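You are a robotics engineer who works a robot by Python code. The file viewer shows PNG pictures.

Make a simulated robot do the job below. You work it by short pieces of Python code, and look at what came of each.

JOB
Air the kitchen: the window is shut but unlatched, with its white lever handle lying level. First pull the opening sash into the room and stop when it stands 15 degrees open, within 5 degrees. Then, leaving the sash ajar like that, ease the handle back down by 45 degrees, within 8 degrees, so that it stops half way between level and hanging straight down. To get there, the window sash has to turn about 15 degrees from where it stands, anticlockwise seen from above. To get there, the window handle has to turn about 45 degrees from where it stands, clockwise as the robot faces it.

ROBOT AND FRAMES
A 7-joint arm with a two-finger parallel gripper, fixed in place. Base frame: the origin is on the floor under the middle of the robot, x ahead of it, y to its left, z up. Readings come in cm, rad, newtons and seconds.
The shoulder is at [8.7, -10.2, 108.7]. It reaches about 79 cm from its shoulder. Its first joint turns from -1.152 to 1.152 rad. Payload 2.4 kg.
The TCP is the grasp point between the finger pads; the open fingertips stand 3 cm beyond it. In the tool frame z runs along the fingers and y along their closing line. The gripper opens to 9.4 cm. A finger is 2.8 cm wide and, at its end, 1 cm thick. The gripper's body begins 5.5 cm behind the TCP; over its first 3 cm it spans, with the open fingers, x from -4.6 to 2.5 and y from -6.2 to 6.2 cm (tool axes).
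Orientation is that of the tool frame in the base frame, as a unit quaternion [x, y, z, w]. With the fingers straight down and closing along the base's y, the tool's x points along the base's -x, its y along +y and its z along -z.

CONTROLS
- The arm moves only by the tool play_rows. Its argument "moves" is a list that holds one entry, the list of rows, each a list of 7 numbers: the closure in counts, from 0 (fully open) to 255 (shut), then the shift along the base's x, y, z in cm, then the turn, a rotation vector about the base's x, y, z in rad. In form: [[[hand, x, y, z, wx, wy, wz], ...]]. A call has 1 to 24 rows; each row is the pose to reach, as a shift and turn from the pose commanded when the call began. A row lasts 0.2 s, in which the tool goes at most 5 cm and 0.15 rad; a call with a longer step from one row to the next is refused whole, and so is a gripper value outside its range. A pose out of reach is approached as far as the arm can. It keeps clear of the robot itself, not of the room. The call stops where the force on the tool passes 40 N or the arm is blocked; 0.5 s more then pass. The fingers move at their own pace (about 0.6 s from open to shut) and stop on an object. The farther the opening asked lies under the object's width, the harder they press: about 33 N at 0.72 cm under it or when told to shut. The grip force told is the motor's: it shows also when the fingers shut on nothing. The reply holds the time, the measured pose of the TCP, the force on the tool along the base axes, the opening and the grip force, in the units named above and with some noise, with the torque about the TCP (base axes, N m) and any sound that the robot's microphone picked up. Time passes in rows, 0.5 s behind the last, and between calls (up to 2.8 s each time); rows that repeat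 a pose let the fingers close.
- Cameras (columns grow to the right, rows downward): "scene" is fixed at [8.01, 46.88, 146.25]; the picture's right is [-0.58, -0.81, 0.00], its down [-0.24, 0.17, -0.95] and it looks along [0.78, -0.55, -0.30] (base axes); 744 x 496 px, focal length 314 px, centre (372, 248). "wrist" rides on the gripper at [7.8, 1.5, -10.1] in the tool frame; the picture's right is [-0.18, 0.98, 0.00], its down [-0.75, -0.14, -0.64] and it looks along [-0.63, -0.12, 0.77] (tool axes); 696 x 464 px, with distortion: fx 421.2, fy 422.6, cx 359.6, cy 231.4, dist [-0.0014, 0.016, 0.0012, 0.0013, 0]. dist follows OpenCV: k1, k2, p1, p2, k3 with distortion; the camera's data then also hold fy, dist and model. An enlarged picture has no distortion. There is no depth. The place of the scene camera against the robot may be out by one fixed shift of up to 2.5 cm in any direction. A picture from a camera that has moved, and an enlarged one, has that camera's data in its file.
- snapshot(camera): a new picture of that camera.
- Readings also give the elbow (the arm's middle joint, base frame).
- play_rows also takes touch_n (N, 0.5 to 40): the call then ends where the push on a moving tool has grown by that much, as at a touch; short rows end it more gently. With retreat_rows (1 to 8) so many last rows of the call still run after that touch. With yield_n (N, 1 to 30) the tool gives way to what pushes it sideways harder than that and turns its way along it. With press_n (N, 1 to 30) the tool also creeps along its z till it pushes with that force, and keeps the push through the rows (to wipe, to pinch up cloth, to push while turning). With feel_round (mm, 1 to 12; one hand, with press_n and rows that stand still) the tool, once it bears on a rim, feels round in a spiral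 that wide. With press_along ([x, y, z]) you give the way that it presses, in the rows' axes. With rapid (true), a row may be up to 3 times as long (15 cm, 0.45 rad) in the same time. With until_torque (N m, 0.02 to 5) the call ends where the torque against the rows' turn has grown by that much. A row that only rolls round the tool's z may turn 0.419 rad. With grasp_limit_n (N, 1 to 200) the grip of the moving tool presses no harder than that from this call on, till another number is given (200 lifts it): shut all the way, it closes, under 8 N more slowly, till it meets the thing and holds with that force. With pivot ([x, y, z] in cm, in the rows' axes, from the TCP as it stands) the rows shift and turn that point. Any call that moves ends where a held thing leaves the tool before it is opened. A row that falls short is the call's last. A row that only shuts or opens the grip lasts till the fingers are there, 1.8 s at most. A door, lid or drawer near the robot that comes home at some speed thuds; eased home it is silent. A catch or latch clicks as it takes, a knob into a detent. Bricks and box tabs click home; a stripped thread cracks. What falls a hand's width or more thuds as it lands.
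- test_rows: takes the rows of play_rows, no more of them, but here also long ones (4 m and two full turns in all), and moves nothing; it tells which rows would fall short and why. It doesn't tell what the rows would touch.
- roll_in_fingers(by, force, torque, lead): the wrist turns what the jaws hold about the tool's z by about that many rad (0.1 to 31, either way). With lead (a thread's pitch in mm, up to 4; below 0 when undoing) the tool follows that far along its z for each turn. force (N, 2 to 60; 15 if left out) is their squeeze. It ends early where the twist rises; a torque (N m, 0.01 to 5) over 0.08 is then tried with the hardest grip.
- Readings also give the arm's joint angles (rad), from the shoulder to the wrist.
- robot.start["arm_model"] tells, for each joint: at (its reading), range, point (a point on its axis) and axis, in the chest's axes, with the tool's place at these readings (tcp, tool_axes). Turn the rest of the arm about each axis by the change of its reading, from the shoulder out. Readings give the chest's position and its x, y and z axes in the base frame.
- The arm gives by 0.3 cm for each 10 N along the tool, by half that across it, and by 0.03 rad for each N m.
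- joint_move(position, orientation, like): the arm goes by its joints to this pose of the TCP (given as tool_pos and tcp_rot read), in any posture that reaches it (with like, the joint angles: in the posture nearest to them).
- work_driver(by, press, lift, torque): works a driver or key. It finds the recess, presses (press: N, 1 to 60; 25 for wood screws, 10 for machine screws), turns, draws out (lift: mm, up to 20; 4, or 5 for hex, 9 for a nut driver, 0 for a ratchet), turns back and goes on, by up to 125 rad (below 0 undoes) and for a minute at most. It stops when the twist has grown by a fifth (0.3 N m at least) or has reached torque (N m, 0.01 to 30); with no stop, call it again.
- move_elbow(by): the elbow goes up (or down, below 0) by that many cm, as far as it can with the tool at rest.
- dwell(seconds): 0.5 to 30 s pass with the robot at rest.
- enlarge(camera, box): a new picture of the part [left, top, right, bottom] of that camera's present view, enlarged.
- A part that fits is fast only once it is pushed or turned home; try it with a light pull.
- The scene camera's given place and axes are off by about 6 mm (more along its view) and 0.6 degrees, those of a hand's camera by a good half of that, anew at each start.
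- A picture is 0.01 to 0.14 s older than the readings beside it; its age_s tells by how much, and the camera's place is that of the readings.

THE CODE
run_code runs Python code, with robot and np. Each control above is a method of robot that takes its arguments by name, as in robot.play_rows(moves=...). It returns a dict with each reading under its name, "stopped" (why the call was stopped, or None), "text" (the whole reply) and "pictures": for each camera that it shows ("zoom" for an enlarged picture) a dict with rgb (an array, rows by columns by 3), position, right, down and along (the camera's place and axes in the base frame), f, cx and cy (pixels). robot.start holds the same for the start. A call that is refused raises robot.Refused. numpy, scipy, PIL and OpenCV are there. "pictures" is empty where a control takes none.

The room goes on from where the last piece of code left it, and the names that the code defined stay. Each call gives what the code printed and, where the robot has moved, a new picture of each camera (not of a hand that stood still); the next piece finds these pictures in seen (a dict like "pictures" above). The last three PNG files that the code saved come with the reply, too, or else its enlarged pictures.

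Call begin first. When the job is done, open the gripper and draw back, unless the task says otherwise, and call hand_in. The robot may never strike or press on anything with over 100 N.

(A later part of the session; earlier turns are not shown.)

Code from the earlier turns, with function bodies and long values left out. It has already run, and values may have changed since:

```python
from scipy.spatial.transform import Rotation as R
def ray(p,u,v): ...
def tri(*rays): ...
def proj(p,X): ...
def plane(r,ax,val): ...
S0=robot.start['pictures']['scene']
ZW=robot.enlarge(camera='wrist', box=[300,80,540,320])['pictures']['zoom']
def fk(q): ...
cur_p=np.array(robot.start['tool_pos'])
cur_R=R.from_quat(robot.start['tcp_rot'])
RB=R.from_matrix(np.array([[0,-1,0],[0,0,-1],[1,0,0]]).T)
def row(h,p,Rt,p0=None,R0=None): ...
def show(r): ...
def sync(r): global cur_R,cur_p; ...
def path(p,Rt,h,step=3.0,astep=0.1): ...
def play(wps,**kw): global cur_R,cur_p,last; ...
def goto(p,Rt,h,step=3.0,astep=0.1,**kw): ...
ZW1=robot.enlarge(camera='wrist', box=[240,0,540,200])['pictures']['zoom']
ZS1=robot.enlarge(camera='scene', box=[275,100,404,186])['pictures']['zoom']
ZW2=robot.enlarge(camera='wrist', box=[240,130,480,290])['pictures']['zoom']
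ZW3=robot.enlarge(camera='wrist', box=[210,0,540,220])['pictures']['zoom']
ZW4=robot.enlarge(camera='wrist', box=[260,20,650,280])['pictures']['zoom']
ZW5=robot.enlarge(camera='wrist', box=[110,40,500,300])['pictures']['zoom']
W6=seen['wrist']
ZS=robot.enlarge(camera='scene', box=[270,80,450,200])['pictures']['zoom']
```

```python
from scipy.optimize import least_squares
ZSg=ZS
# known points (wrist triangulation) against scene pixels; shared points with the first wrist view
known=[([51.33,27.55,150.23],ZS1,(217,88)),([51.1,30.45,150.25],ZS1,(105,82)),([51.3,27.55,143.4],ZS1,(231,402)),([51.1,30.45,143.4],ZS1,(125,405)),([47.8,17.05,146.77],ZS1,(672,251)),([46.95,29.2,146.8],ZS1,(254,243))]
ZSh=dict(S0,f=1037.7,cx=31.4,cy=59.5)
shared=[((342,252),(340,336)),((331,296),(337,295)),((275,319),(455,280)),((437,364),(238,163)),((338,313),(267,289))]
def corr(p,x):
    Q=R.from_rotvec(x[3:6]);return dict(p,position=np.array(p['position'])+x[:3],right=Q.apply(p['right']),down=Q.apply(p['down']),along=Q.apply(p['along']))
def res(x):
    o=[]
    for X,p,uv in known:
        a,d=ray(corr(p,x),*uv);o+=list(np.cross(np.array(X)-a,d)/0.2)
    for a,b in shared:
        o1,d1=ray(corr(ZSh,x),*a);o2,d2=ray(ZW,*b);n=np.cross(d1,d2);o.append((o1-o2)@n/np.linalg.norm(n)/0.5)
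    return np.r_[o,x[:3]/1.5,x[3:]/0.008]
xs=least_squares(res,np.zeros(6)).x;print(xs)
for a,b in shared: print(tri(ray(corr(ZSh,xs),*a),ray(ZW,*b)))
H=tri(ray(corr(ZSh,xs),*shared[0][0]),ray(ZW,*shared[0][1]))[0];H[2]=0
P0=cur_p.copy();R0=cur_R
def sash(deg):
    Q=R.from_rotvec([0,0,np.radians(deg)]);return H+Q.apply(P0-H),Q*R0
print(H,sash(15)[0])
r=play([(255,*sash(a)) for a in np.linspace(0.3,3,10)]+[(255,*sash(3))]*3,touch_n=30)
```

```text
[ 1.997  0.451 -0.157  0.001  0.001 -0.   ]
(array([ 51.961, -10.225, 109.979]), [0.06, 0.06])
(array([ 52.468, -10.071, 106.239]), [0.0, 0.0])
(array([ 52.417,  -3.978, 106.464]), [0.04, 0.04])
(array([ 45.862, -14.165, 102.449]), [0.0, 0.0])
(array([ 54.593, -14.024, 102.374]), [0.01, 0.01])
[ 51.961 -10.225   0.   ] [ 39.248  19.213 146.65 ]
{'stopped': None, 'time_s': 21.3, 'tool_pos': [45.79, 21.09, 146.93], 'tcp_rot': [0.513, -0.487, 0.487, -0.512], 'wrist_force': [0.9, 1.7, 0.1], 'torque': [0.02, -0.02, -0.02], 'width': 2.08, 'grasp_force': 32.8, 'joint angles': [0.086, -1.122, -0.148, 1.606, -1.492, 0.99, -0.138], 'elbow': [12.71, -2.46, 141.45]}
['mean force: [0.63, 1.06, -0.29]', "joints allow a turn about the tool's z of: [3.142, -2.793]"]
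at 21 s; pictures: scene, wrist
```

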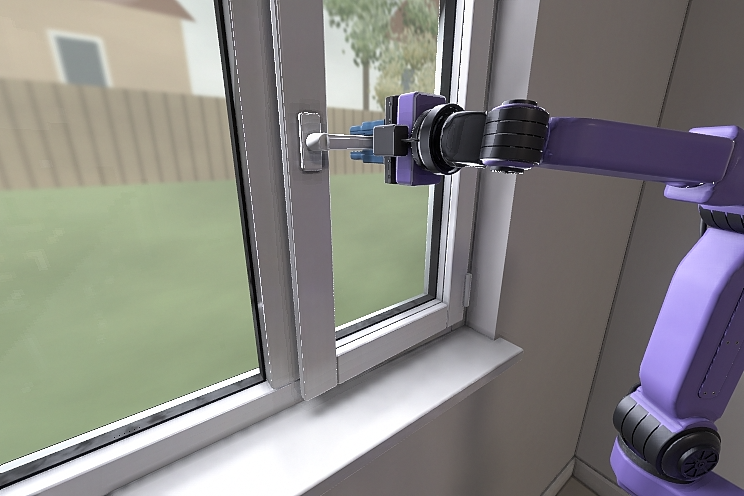

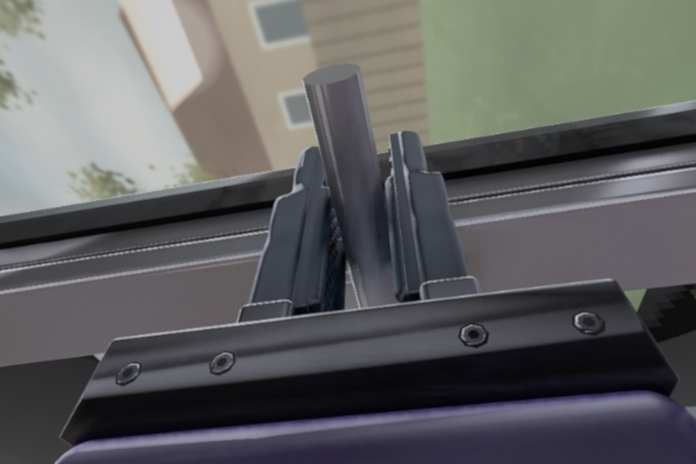

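```python
r=play([(255,*sash(a)) for a in np.linspace(3.5,9,10)]+[(255,*sash(9))]*3,touch_n=20)
if not r['stopped'] and np.linalg.norm(r['wrist_force'])<12:
    r=play([(255,*sash(a)) for a in np.linspace(9.5,15,12)]+[(255,*sash(15))]*3,touch_n=20)
```

```text
{'stopped': None, 'time_s': 24.1, 'tool_pos': [42.34, 20.37, 146.95], 'tcp_rot': [0.539, -0.459, 0.458, -0.538], 'wrist_force': [-0.1, 2.4, -0.1], 'torque': [0.09, -0.09, -0.07], 'width': 2.08, 'grasp_force': 33.5, 'joint angles': [0.096, -1.19, -0.279, 1.721, -1.473, 0.941, -0.162], 'elbow': [11.04, -6.07, 140.67]}
['mean force: [-0.27, 2.78, 0.8]', "joints allow a turn about the tool's z of: [3.142, -2.793]"]
{'stopped': None, 'time_s': 27.3, 'tool_pos': [39.27, 19.31, 146.83], 'tcp_rot': [-0.561, 0.429, -0.429, 0.563], 'wrist_force': [-1.4, 4.6, 1.4], 'torque': [-0.08, 0.18, 0.02], 'width': 2.08, 'grasp_force': 32.8, 'joint angles': [0.171, -1.339, -0.38, 1.796, -1.447, 0.911, -0.199], 'elbow': [9.84, -9.89, 139.92]}
['mean force: [-0.69, 4.33, 0.59]', "joints allow a turn about the tool's z of: [3.316, -2.793]"]
at 27 s; pictures: scene, wrist
```

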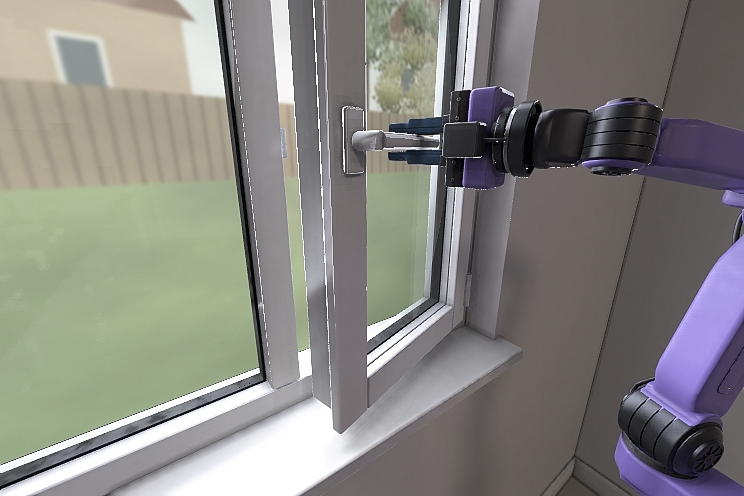

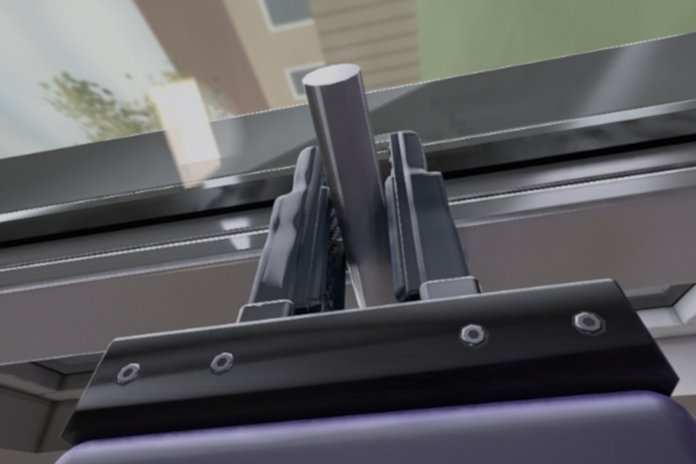

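```python
Sc=corr(seen['scene'],xs)
a0=plane(ray(corr(S0,xs),301,393),2,106.3);a1=plane(ray(Sc,340,433),2,106.3)
ang=lambda p:np.degrees(np.arctan2(*(p-H)[[1,0]]))
print(a0,a1,ang(a1)-ang(a0),np.linalg.norm((a0-H)[:2]),np.linalg.norm((a1-H)[:2]))
Q15=R.from_rotvec([0,0,np.radians(15)])
P15,R15=sash(15)
P15=P15+Q15.apply([0,0.2,0])
axis=Q15.apply([1,0,0]);piv=P15+Q15.apply([0,7.5,0])
def handle(deg):
    Q=R.from_rotvec(axis*np.radians(deg));return piv+Q.apply(P15-piv),Q*R15
print(handle(45)[0])
print(robot.test_rows(moves=[[row(255,*handle(a)) for a in (0,15,30,45)]])['text'])
r=play([(255,*handle(a)) for a in np.linspace(0,15,9)]+[(255,*handle(15))]*3,touch_n=25)
```

```text
[ 52.569  31.932 106.3  ] [ 41.806  30.479 106.3  ] 14.834834983450762 42.16148624635026 41.95146964199083
[ 38.627  21.528 141.347]
every row is in reach
{'stopped': "stopped in row 7: the force on the tool changed by as much as was asked; the commanded pose now lies on the row's line, as far along as the tool got", 'time_s': 29.1, 'tool_pos': [38.98, 19.23, 146.7], 'tcp_rot': [-0.543, 0.446, -0.411, 0.58], 'wrist_force': [-0.5, 0.0, 0.5], 'torque': [-0.56, -0.19, 0.01], 'width': 2.22, 'grasp_force': 33.4, 'joint angles': [0.155, -1.33, -0.394, 1.819, -1.473, 0.913, -0.105], 'elbow': [9.65, -10.16, 139.63]}
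["joints allow a turn about the tool's z of: [3.142, -2.967]", "stopped in row 7: the force on the tool changed by as much as was asked; the commanded pose now lies on the row's line, as far along as the tool got"]
at 29 s; pictures: scene, wrist
```

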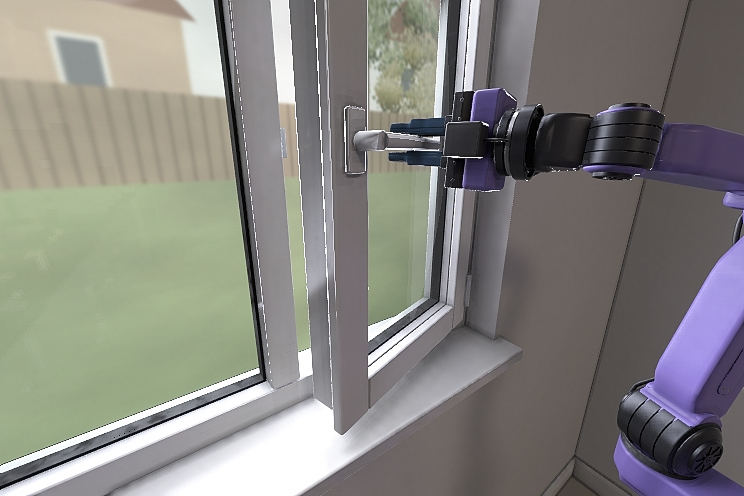

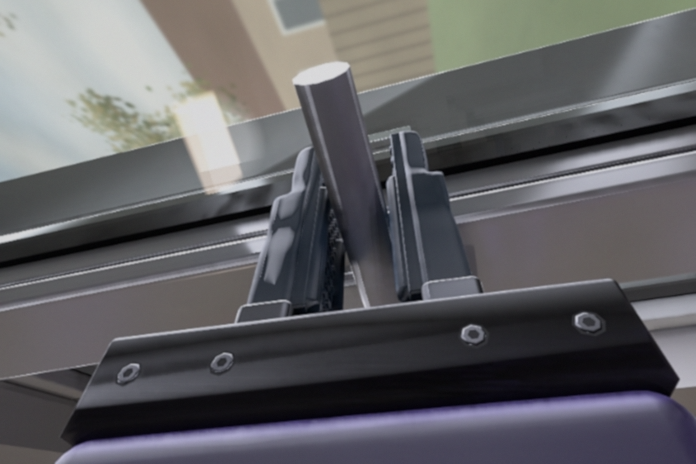

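```python
ZS=robot.enlarge(camera='scene', box=[320,85,500,205])['pictures']['zoom']
r=play([(170,cur_p,cur_R)]*4)
Pn=P15+Q15.apply([-0.1,-2.7,-0.1])
r=goto(Pn,R15,170,step=0.7,astep=0.03,touch_n=6)
ZS=robot.enlarge(camera='scene', box=[320,85,500,205])['pictures']['zoom']
```

```text
{'stopped': None, 'time_s': 30.8, 'tool_pos': [39.03, 19.31, 146.84], 'tcp_rot': [-0.538, 0.451, -0.405, 0.586], 'wrist_force': [-0.9, -1.2, -0.2], 'torque': [0.0, 0.02, -0.03], 'width': 3.08, 'grasp_force': 0.1, 'joint angles': [0.152, -1.326, -0.394, 1.819, -1.475, 0.913, -0.08], 'elbow': [9.65, -10.16, 139.63]}
['mean force: [0.04, -0.04, -0.56]', "joints allow a turn about the tool's z of: [3.142, -2.967]"]
{'stopped': None, 'time_s': 32.3, 'tool_pos': [39.97, 16.84, 146.5], 'tcp_rot': [-0.555, 0.434, -0.425, 0.568], 'wrist_force': [0.7, -0.2, 0.4], 'torque': [-0.02, 0.02, -0.02], 'width': 3.08, 'grasp_force': 0.1, 'joint angles': [0.225, -1.309, -0.422, 1.834, -1.433, 0.831, -0.19], 'elbow': [8.77, -11.38, 139.29]}
["joints allow a turn about the tool's z of: [3.316, -2.793]"]
at 32 s; pictures: scene, wrist, 045_zoom.png, 048_zoom.png
```

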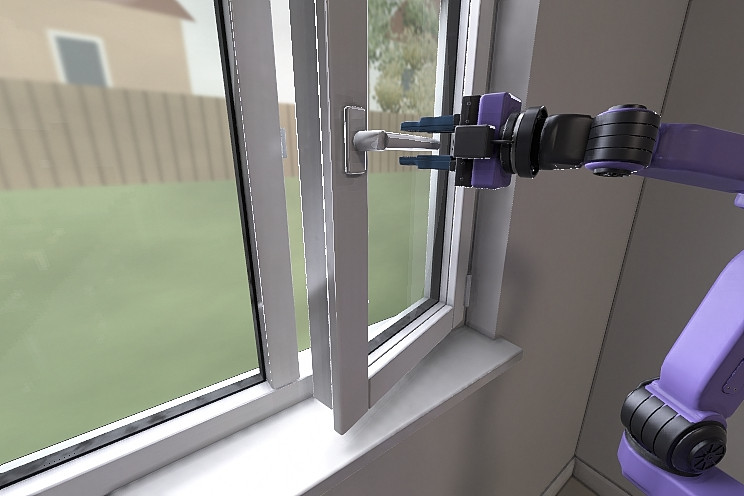

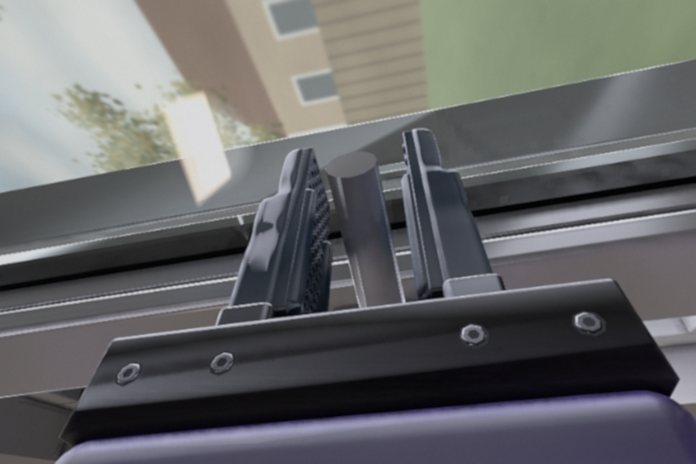

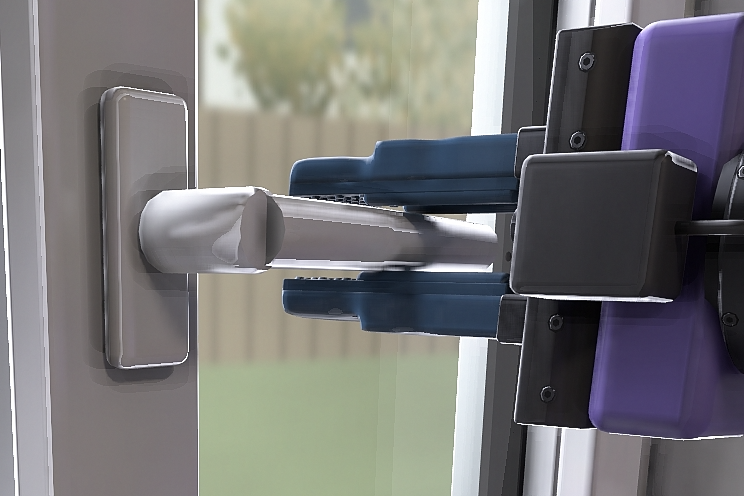

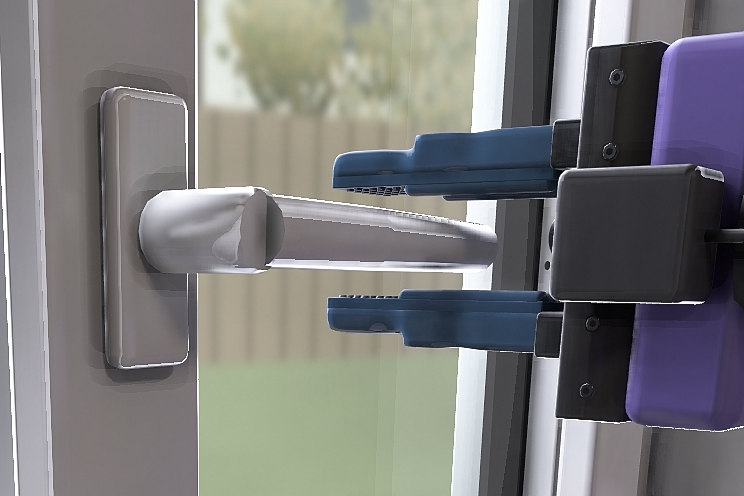

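```python
r=play([(255,cur_p,cur_R)]*6)
sync(r)
Qs=R.from_rotvec([0,0,np.radians(15.3)])
axis=Qs.apply([1,0,0]);piv=H+Qs.apply(np.array([47.3,29.0,146.83])-H)
Pg=cur_p.copy();Rg=cur_R
print('rel',Qs.inv().apply(Pg-piv),np.degrees((RB.inv()*Qs.inv()*Rg).as_rotvec()))
def handle(deg):
    Q=R.from_rotvec(axis*np.radians(deg));return piv+Q.apply(Pg-piv),Q*Rg
def rep(r):
    p=np.array(r['tool_pos']);F=np.array(r.get('mean force',r['wrist_force']));T=np.array(r['torque'])
    rel=Qs.inv().apply(p-piv)
    tq=(np.cross((p-piv)/100,F)+T)@axis
    print('posang %.1f roll %.1f r %.2f ax %.2f'%(np.degrees(np.arctan2(-rel[2],-rel[1])),np.degrees((RB.inv()*Qs.inv()*R.from_quat(r['tcp_rot'])).as_rotvec()[2]),np.hypot(rel[1],rel[2]),rel[0]),'F',Qs.inv().apply(F),'T',Qs.inv().apply(T),'spindle %.2f'%tq,'w',r['width'],r['stopped'],[l for l in r['text'].split('\n') if 'sound' in l or 'click' in l])
    return F,tq
_show=show
show=lambda r:None
for a in [1,2,3,4,5,6,7]:
    r=play([(255,*handle(a))]*3);F,tq=rep(r);hcur=a
    if r['stopped'] or np.linalg.norm(F)>27: break
```

```text
{'stopped': None, 'time_s': 34.0, 'tool_pos': [39.86, 16.73, 146.64], 'tcp_rot': [-0.556, 0.434, -0.426, 0.567], 'wrist_force': [0.1, -1.0, 0.3], 'torque': [-0.12, 0.27, 0.04], 'width': 2.09, 'grasp_force': 33.3, 'joint angles': [0.222, -1.311, -0.424, 1.836, -1.433, 0.834, -0.19], 'elbow': [8.77, -11.38, 139.29]}
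['mean force: [0.09, -0.27, 0.13]', "joints allow a turn about the tool's z of: [3.316, -2.793]"]
rel [  0.102 -10.032  -0.19 ] [0.315 0.19  1.056]
posang 1.1 roll 1.5 r 10.03 ax 0.10 F [1.162 0.988 5.51 ] T [-0.412  0.009 -0.01 ] spindle -0.96 w 2.09 None []
posang 1.1 roll 1.7 r 10.03 ax 0.09 F [1.243 0.831 9.   ] T [-0.695  0.035 -0.02 ] spindle -1.60 w 2.1 None []
posang 1.1 roll 2.2 r 10.03 ax 0.08 F [-0.773 -0.058 13.07 ] T [-0.92   0.086 -0.01 ] spindle -2.23 w 2.12 None []
posang 1.1 roll 3.1 r 10.01 ax 0.09 F [-0.274  2.107 17.77 ] T [-0.967  0.026 -0.05 ] spindle -2.74 w 2.16 None []
posang 2.3 roll 4.5 r 9.89 ax 0.10 F [ 0.322  1.934 19.89 ] T [-0.952  0.043 -0.07 ] spindle -2.91 w 2.18 None []
posang 2.2 roll 5.3 r 9.78 ax 0.17 F [-0.064  2.495 19.48 ] T [-0.952 -0.03  -0.12 ] spindle -2.85 w 2.2 None []
posang 3.9 roll 6.4 r 9.87 ax 0.08 F [ 0.613  1.408 20.74 ] T [-0.823  0.101  0.11 ] spindle -2.86 w 2.2 None []
at 39 s; pictures: scene, wrist
```

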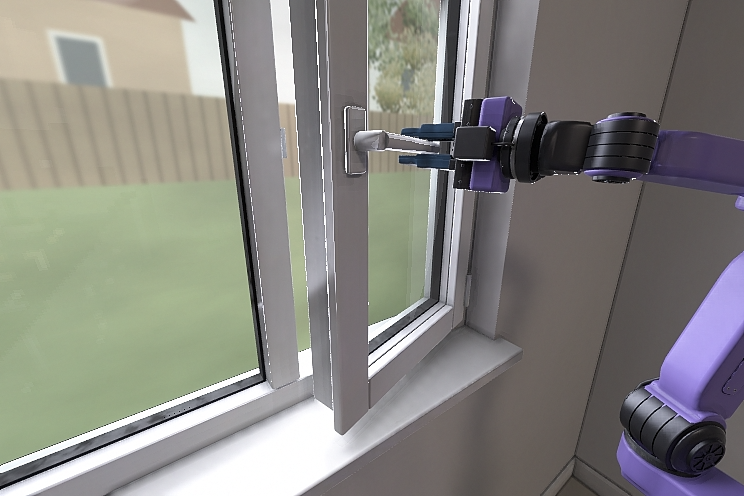

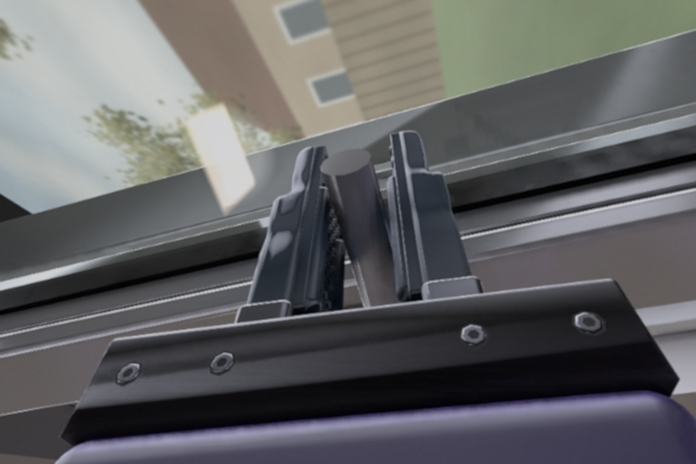

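```python
for a in [9,11,13,16,19,22,25]:
    r=play([(255,*handle(b)) for b in np.linspace(hcur,a,4)[1:]]+[(255,*handle(a))]*2);F,tq=rep(r);hcur=a
    if r['stopped'] or np.linalg.norm(F)>30: break
```

```text
posang 6.2 roll 8.6 r 9.81 ax 0.15 F [-0.255  1.988 20.65 ] T [-0.871 -0.    -0.08 ] spindle -2.86 w 2.2 None []
posang 7.8 roll 10.5 r 9.81 ax 0.12 F [ 1.406  0.289 20.58 ] T [-0.856  0.016 -0.05 ] spindle -2.85 w 2.2 None []
posang 8.6 roll 12.5 r 9.94 ax 0.09 F [ 0.851  1.177 21.08 ] T [-0.803 -0.019 -0.04 ] spindle -2.86 w 2.23 None []
posang 12.0 roll 15.8 r 9.89 ax 0.11 F [ 1.362 -2.031 21.27 ] T [-0.686  0.032  0.02 ] spindle -2.78 w 2.23 None []
posang 15.5 roll 18.6 r 9.79 ax 0.16 F [ 1.126 -2.288 19.74 ] T [-0.931  0.047  0.09 ] spindle -2.85 w 2.23 None []
posang 17.9 roll 21.8 r 9.88 ax 0.08 F [ 1.16 -0.95 21.53] T [-0.771  0.024  0.1  ] spindle -2.82 w 2.23 None []
posang 21.2 roll 24.8 r 9.77 ax 0.15 F [-0.778 -2.918 21.36 ] T [-0.754  0.009  0.01 ] spindle -2.80 w 2.23 None []
at 47 s; pictures: scene, wrist
```

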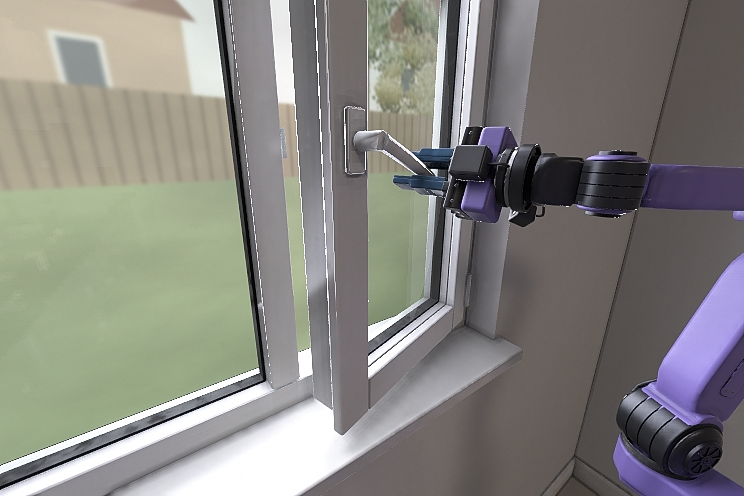

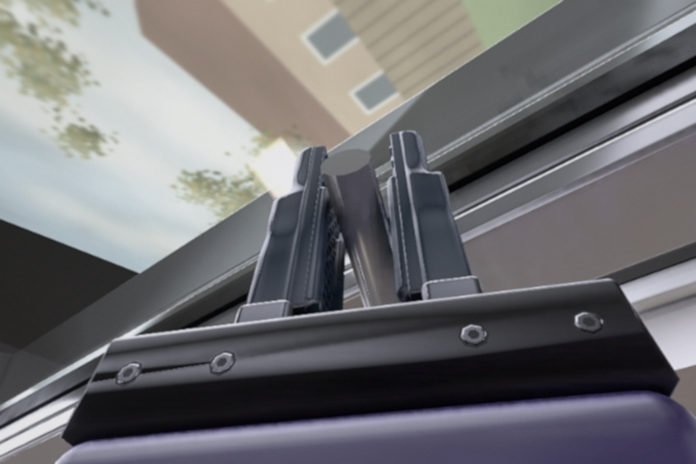

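```python
for a in [29,33,37,41,45,47,49]:
    r=play([(255,*handle(b)) for b in np.linspace(hcur,a,5)[1:]]+[(255,*handle(a))]*2);F,tq=rep(r);hcur=a
    rel=Qs.inv().apply(np.array(r['tool_pos'])-piv)
    if r['stopped'] or np.linalg.norm(F)>30 or np.degrees(np.arctan2(-rel[2],-rel[1]))>44.5: break
ZS=robot.enlarge(camera='scene', box=[310,90,520,230])['pictures']['zoom']
```

```text
posang 24.9 roll 28.7 r 9.90 ax 0.08 F [ 0.154 -4.438 20.94 ] T [-0.795  0.051  0.1  ] spindle -2.86 w 2.23 None []
posang 28.9 roll 33.0 r 9.90 ax 0.24 F [-1.171 -5.91  20.18 ] T [-0.775  0.046 -0.08 ] spindle -2.81 w 2.23 None []
posang 33.2 roll 36.9 r 9.90 ax 0.15 F [ 1.068 -6.253 21.46 ] T [-0.735  0.004 -0.02 ] spindle -2.85 w 2.23 None []
posang 36.7 roll 40.7 r 9.76 ax 0.06 F [ 0.073 -7.008 19.99 ] T [-0.831  0.072 -0.01 ] spindle -2.80 w 2.23 None []
posang 41.2 roll 44.9 r 9.81 ax 0.10 F [-0.061 -9.055 19.78 ] T [-0.822  0.028  0.   ] spindle -2.87 w 2.23 None []
posang 42.7 roll 47.0 r 9.74 ax 0.10 F [  1.687 -10.508  19.88 ] T [-0.744  0.048  0.03 ] spindle -2.86 w 2.23 None []
posang 44.4 roll 48.6 r 9.80 ax 0.27 F [  1.418 -10.05   18.37 ] T [-0.816  0.088  0.08 ] spindle -2.79 w 2.23 None []
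at 56 s; pictures: scene, wrist, 074_zoom.png
```

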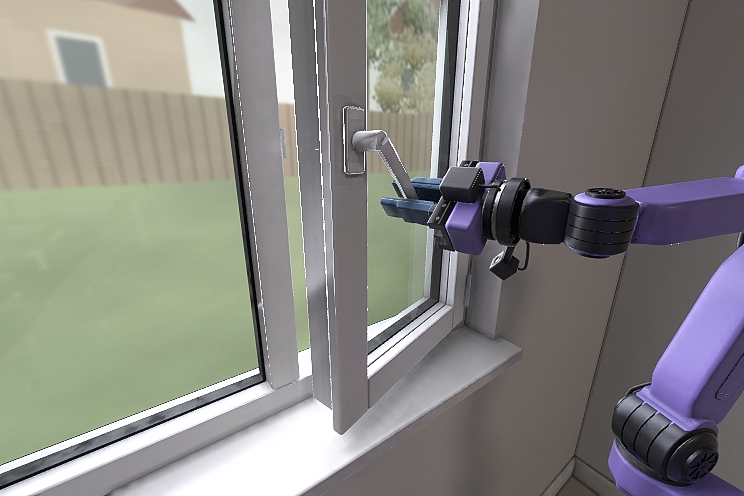

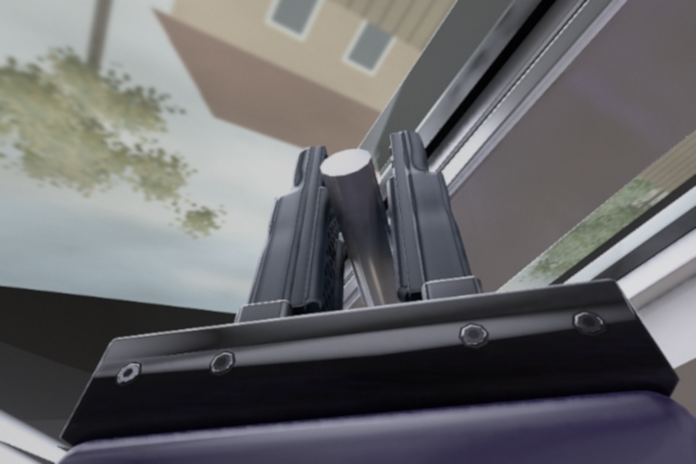

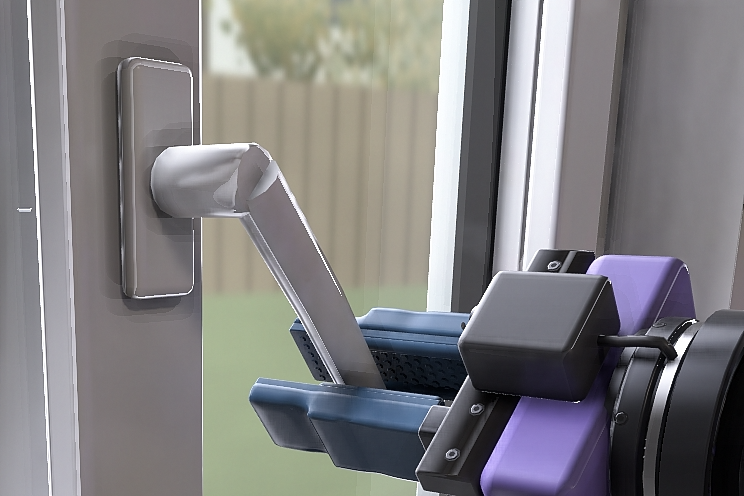

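```python
r=play([(255,*handle(b)) for b in np.linspace(49,43.5,5)[1:]]+[(255,*handle(43.5))]*3);rep(r)
r=play([(200,cur_p,cur_R)]*2+[(170,cur_p,cur_R)]*2+[(110,cur_p,cur_R)]*3);rep(r)
show=_show
r=goto(cur_p-axis*9,cur_R,110,step=0.8,touch_n=4)
r=play([(0,cur_p,cur_R)]*3)
ZS7=robot.enlarge(camera='scene', box=[310,90,520,230])['pictures']['zoom']
```

```text
posang 44.4 roll 45.3 r 9.85 ax 0.23 F [-0.967  1.052  3.52 ] T [ 0.367 -0.059 -0.05 ] spindle 0.19 w 2.11 None []
posang 44.4 roll 44.7 r 9.88 ax 0.34 F [-0.229  0.488  0.72 ] T [ 0.034  0.011 -0.01 ] spindle 0.02 w 5.38 None []
{'stopped': None, 'time_s': 63.9, 'tool_pos': [30.48, 17.21, 139.89], 'tcp_rot': [-0.357, 0.61, -0.183, 0.684], 'wrist_force': [-0.3, 0.5, 0.1], 'torque': [0.01, -0.04, -0.04], 'width': 5.38, 'grasp_force': 0.0, 'joint angles': [-0.168, -1.583, -0.703, 2.231, -1.569, 1.484, 0.74], 'elbow': [16.27, -14.17, 135.92]}
["joints allow a turn about the tool's z of: [2.269, -3.84]"]
{'stopped': None, 'time_s': 65.1, 'tool_pos': [30.48, 17.22, 139.9], 'tcp_rot': [-0.36, 0.611, -0.183, 0.681], 'wrist_force': [0.1, -0.2, -0.1], 'torque': [0.05, -0.02, -0.01], 'width': 9.37, 'grasp_force': 0.0, 'joint angles': [-0.166, -1.585, -0.702, 2.225, -1.562, 1.484, 0.728], 'elbow': [16.0, -14.35, 136.25]}
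['mean force: [0.04, -0.02, 0.12]', "joints allow a turn about the tool's z of: [2.269, -3.84]"]
at 65 s; pictures: scene, wrist, 080_zoom.png
```

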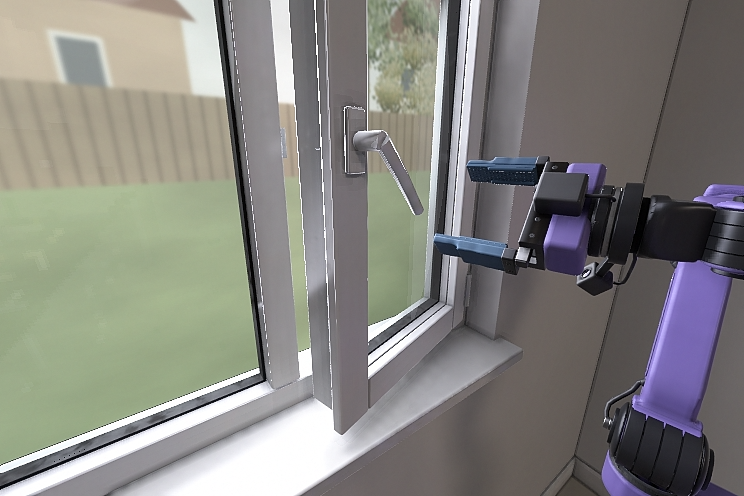

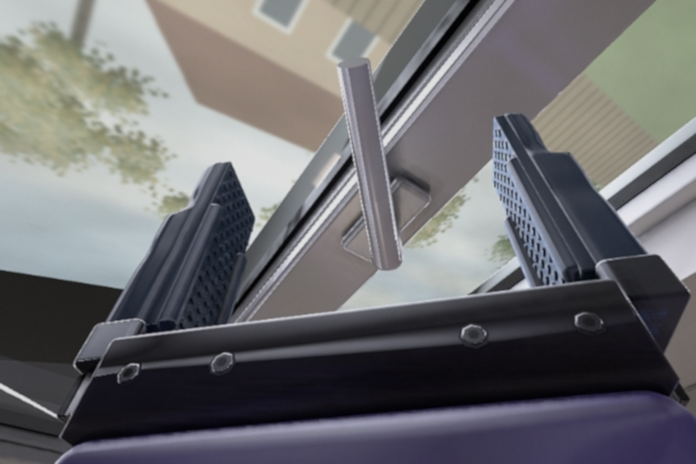

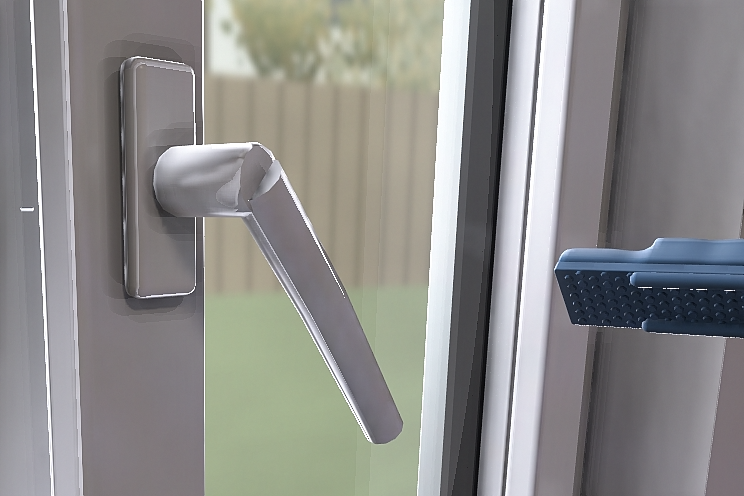

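```python
W7=seen['wrist']
tip,e=tri(ray(corr(ZS7,xs),385,433),ray(W7,353,63))
rel=Qs.inv().apply(tip-piv);print('tip',tip,e,rel,'handle deg',np.degrees(np.arctan2(-rel[2],-rel[1])))
r=goto(cur_p+np.array([-3,-6,-2]),cur_R,0,step=1.5)
r=robot.dwell(seconds=5)
S8=robot.snapshot(camera='scene')['pictures']['scene']
Z8=robot.enlarge(camera='scene', box=[280,350,430,450])['pictures']['zoom']
Z9=robot.enlarge(camera='scene', box=[310,90,520,230])['pictures']['zoom']
print('change in handle view',np.abs(Z9['rgb'][:,:430].astype(float)-ZS7['rgb'][:,:430]).mean())
a1=plane(ray(corr(S8,xs),341,434),2,106.3);print('sash deg',ang(a1)-ang(a0))
```

```text
tip [ 39.607  18.649 138.334] [0.23, 0.23] [ 0.364 -8.114 -8.496] handle deg 46.31520776591304
{'stopped': None, 'time_s': 66.6, 'tool_pos': [27.59, 11.29, 137.62], 'tcp_rot': [-0.356, 0.611, -0.183, 0.683], 'wrist_force': [-0.3, 0.3, 0.6], 'torque': [0.01, -0.01, -0.02], 'width': 9.37, 'grasp_force': 0.2, 'joint angles': [0.045, -2.255, -0.777, 2.335, -1.58, 1.944, 0.766], 'elbow': [24.74, -15.35, 134.83]}
["joints allow a turn about the tool's z of: [2.269, -3.665]"]
change in handle view 1.0481979869967493
sash deg 15.14011868891103
at 72 s; pictures: scene, wrist, 085_zoom.png, 086_zoom.png
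```

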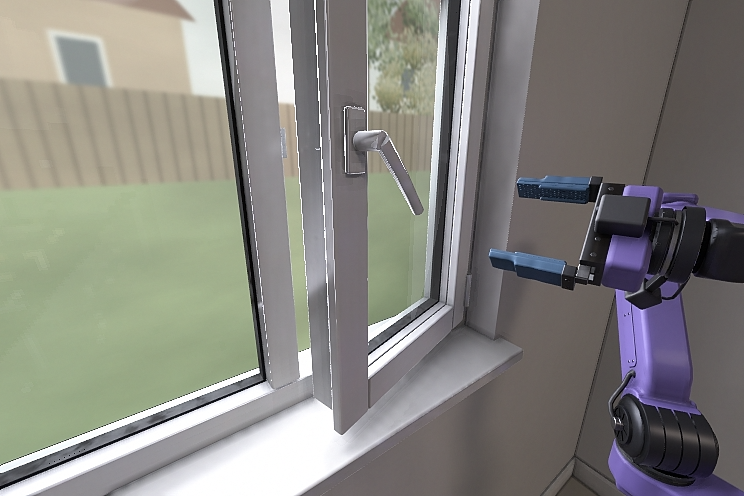

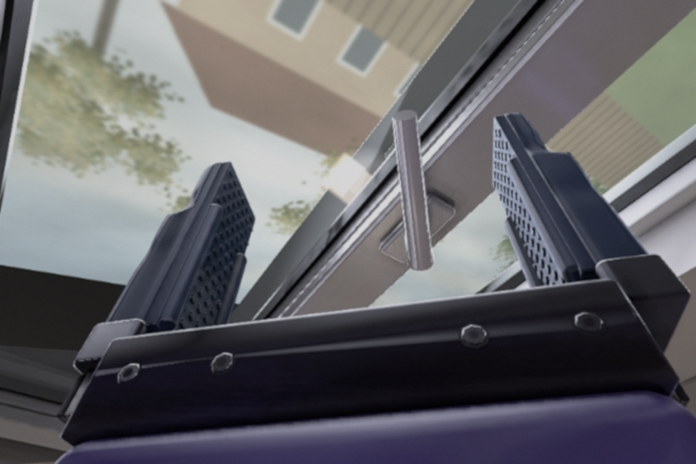

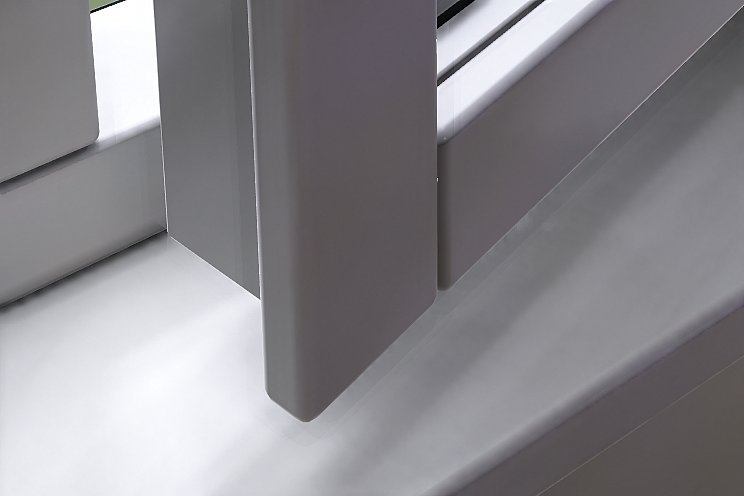

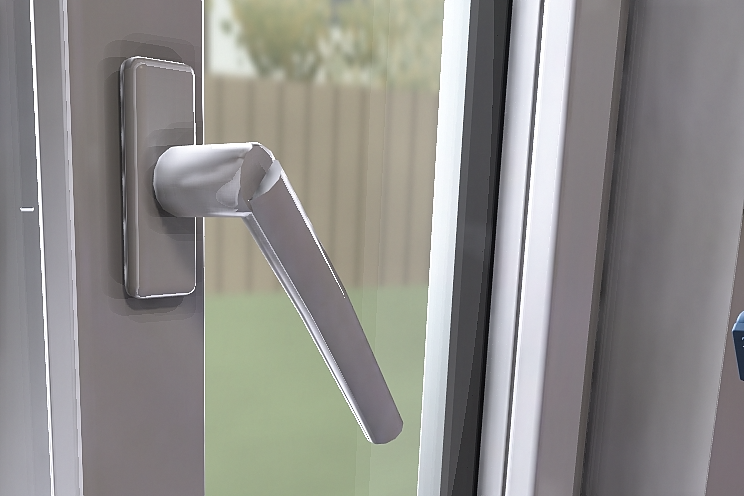

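Request:
hand_in()

```text
Handed in.
```

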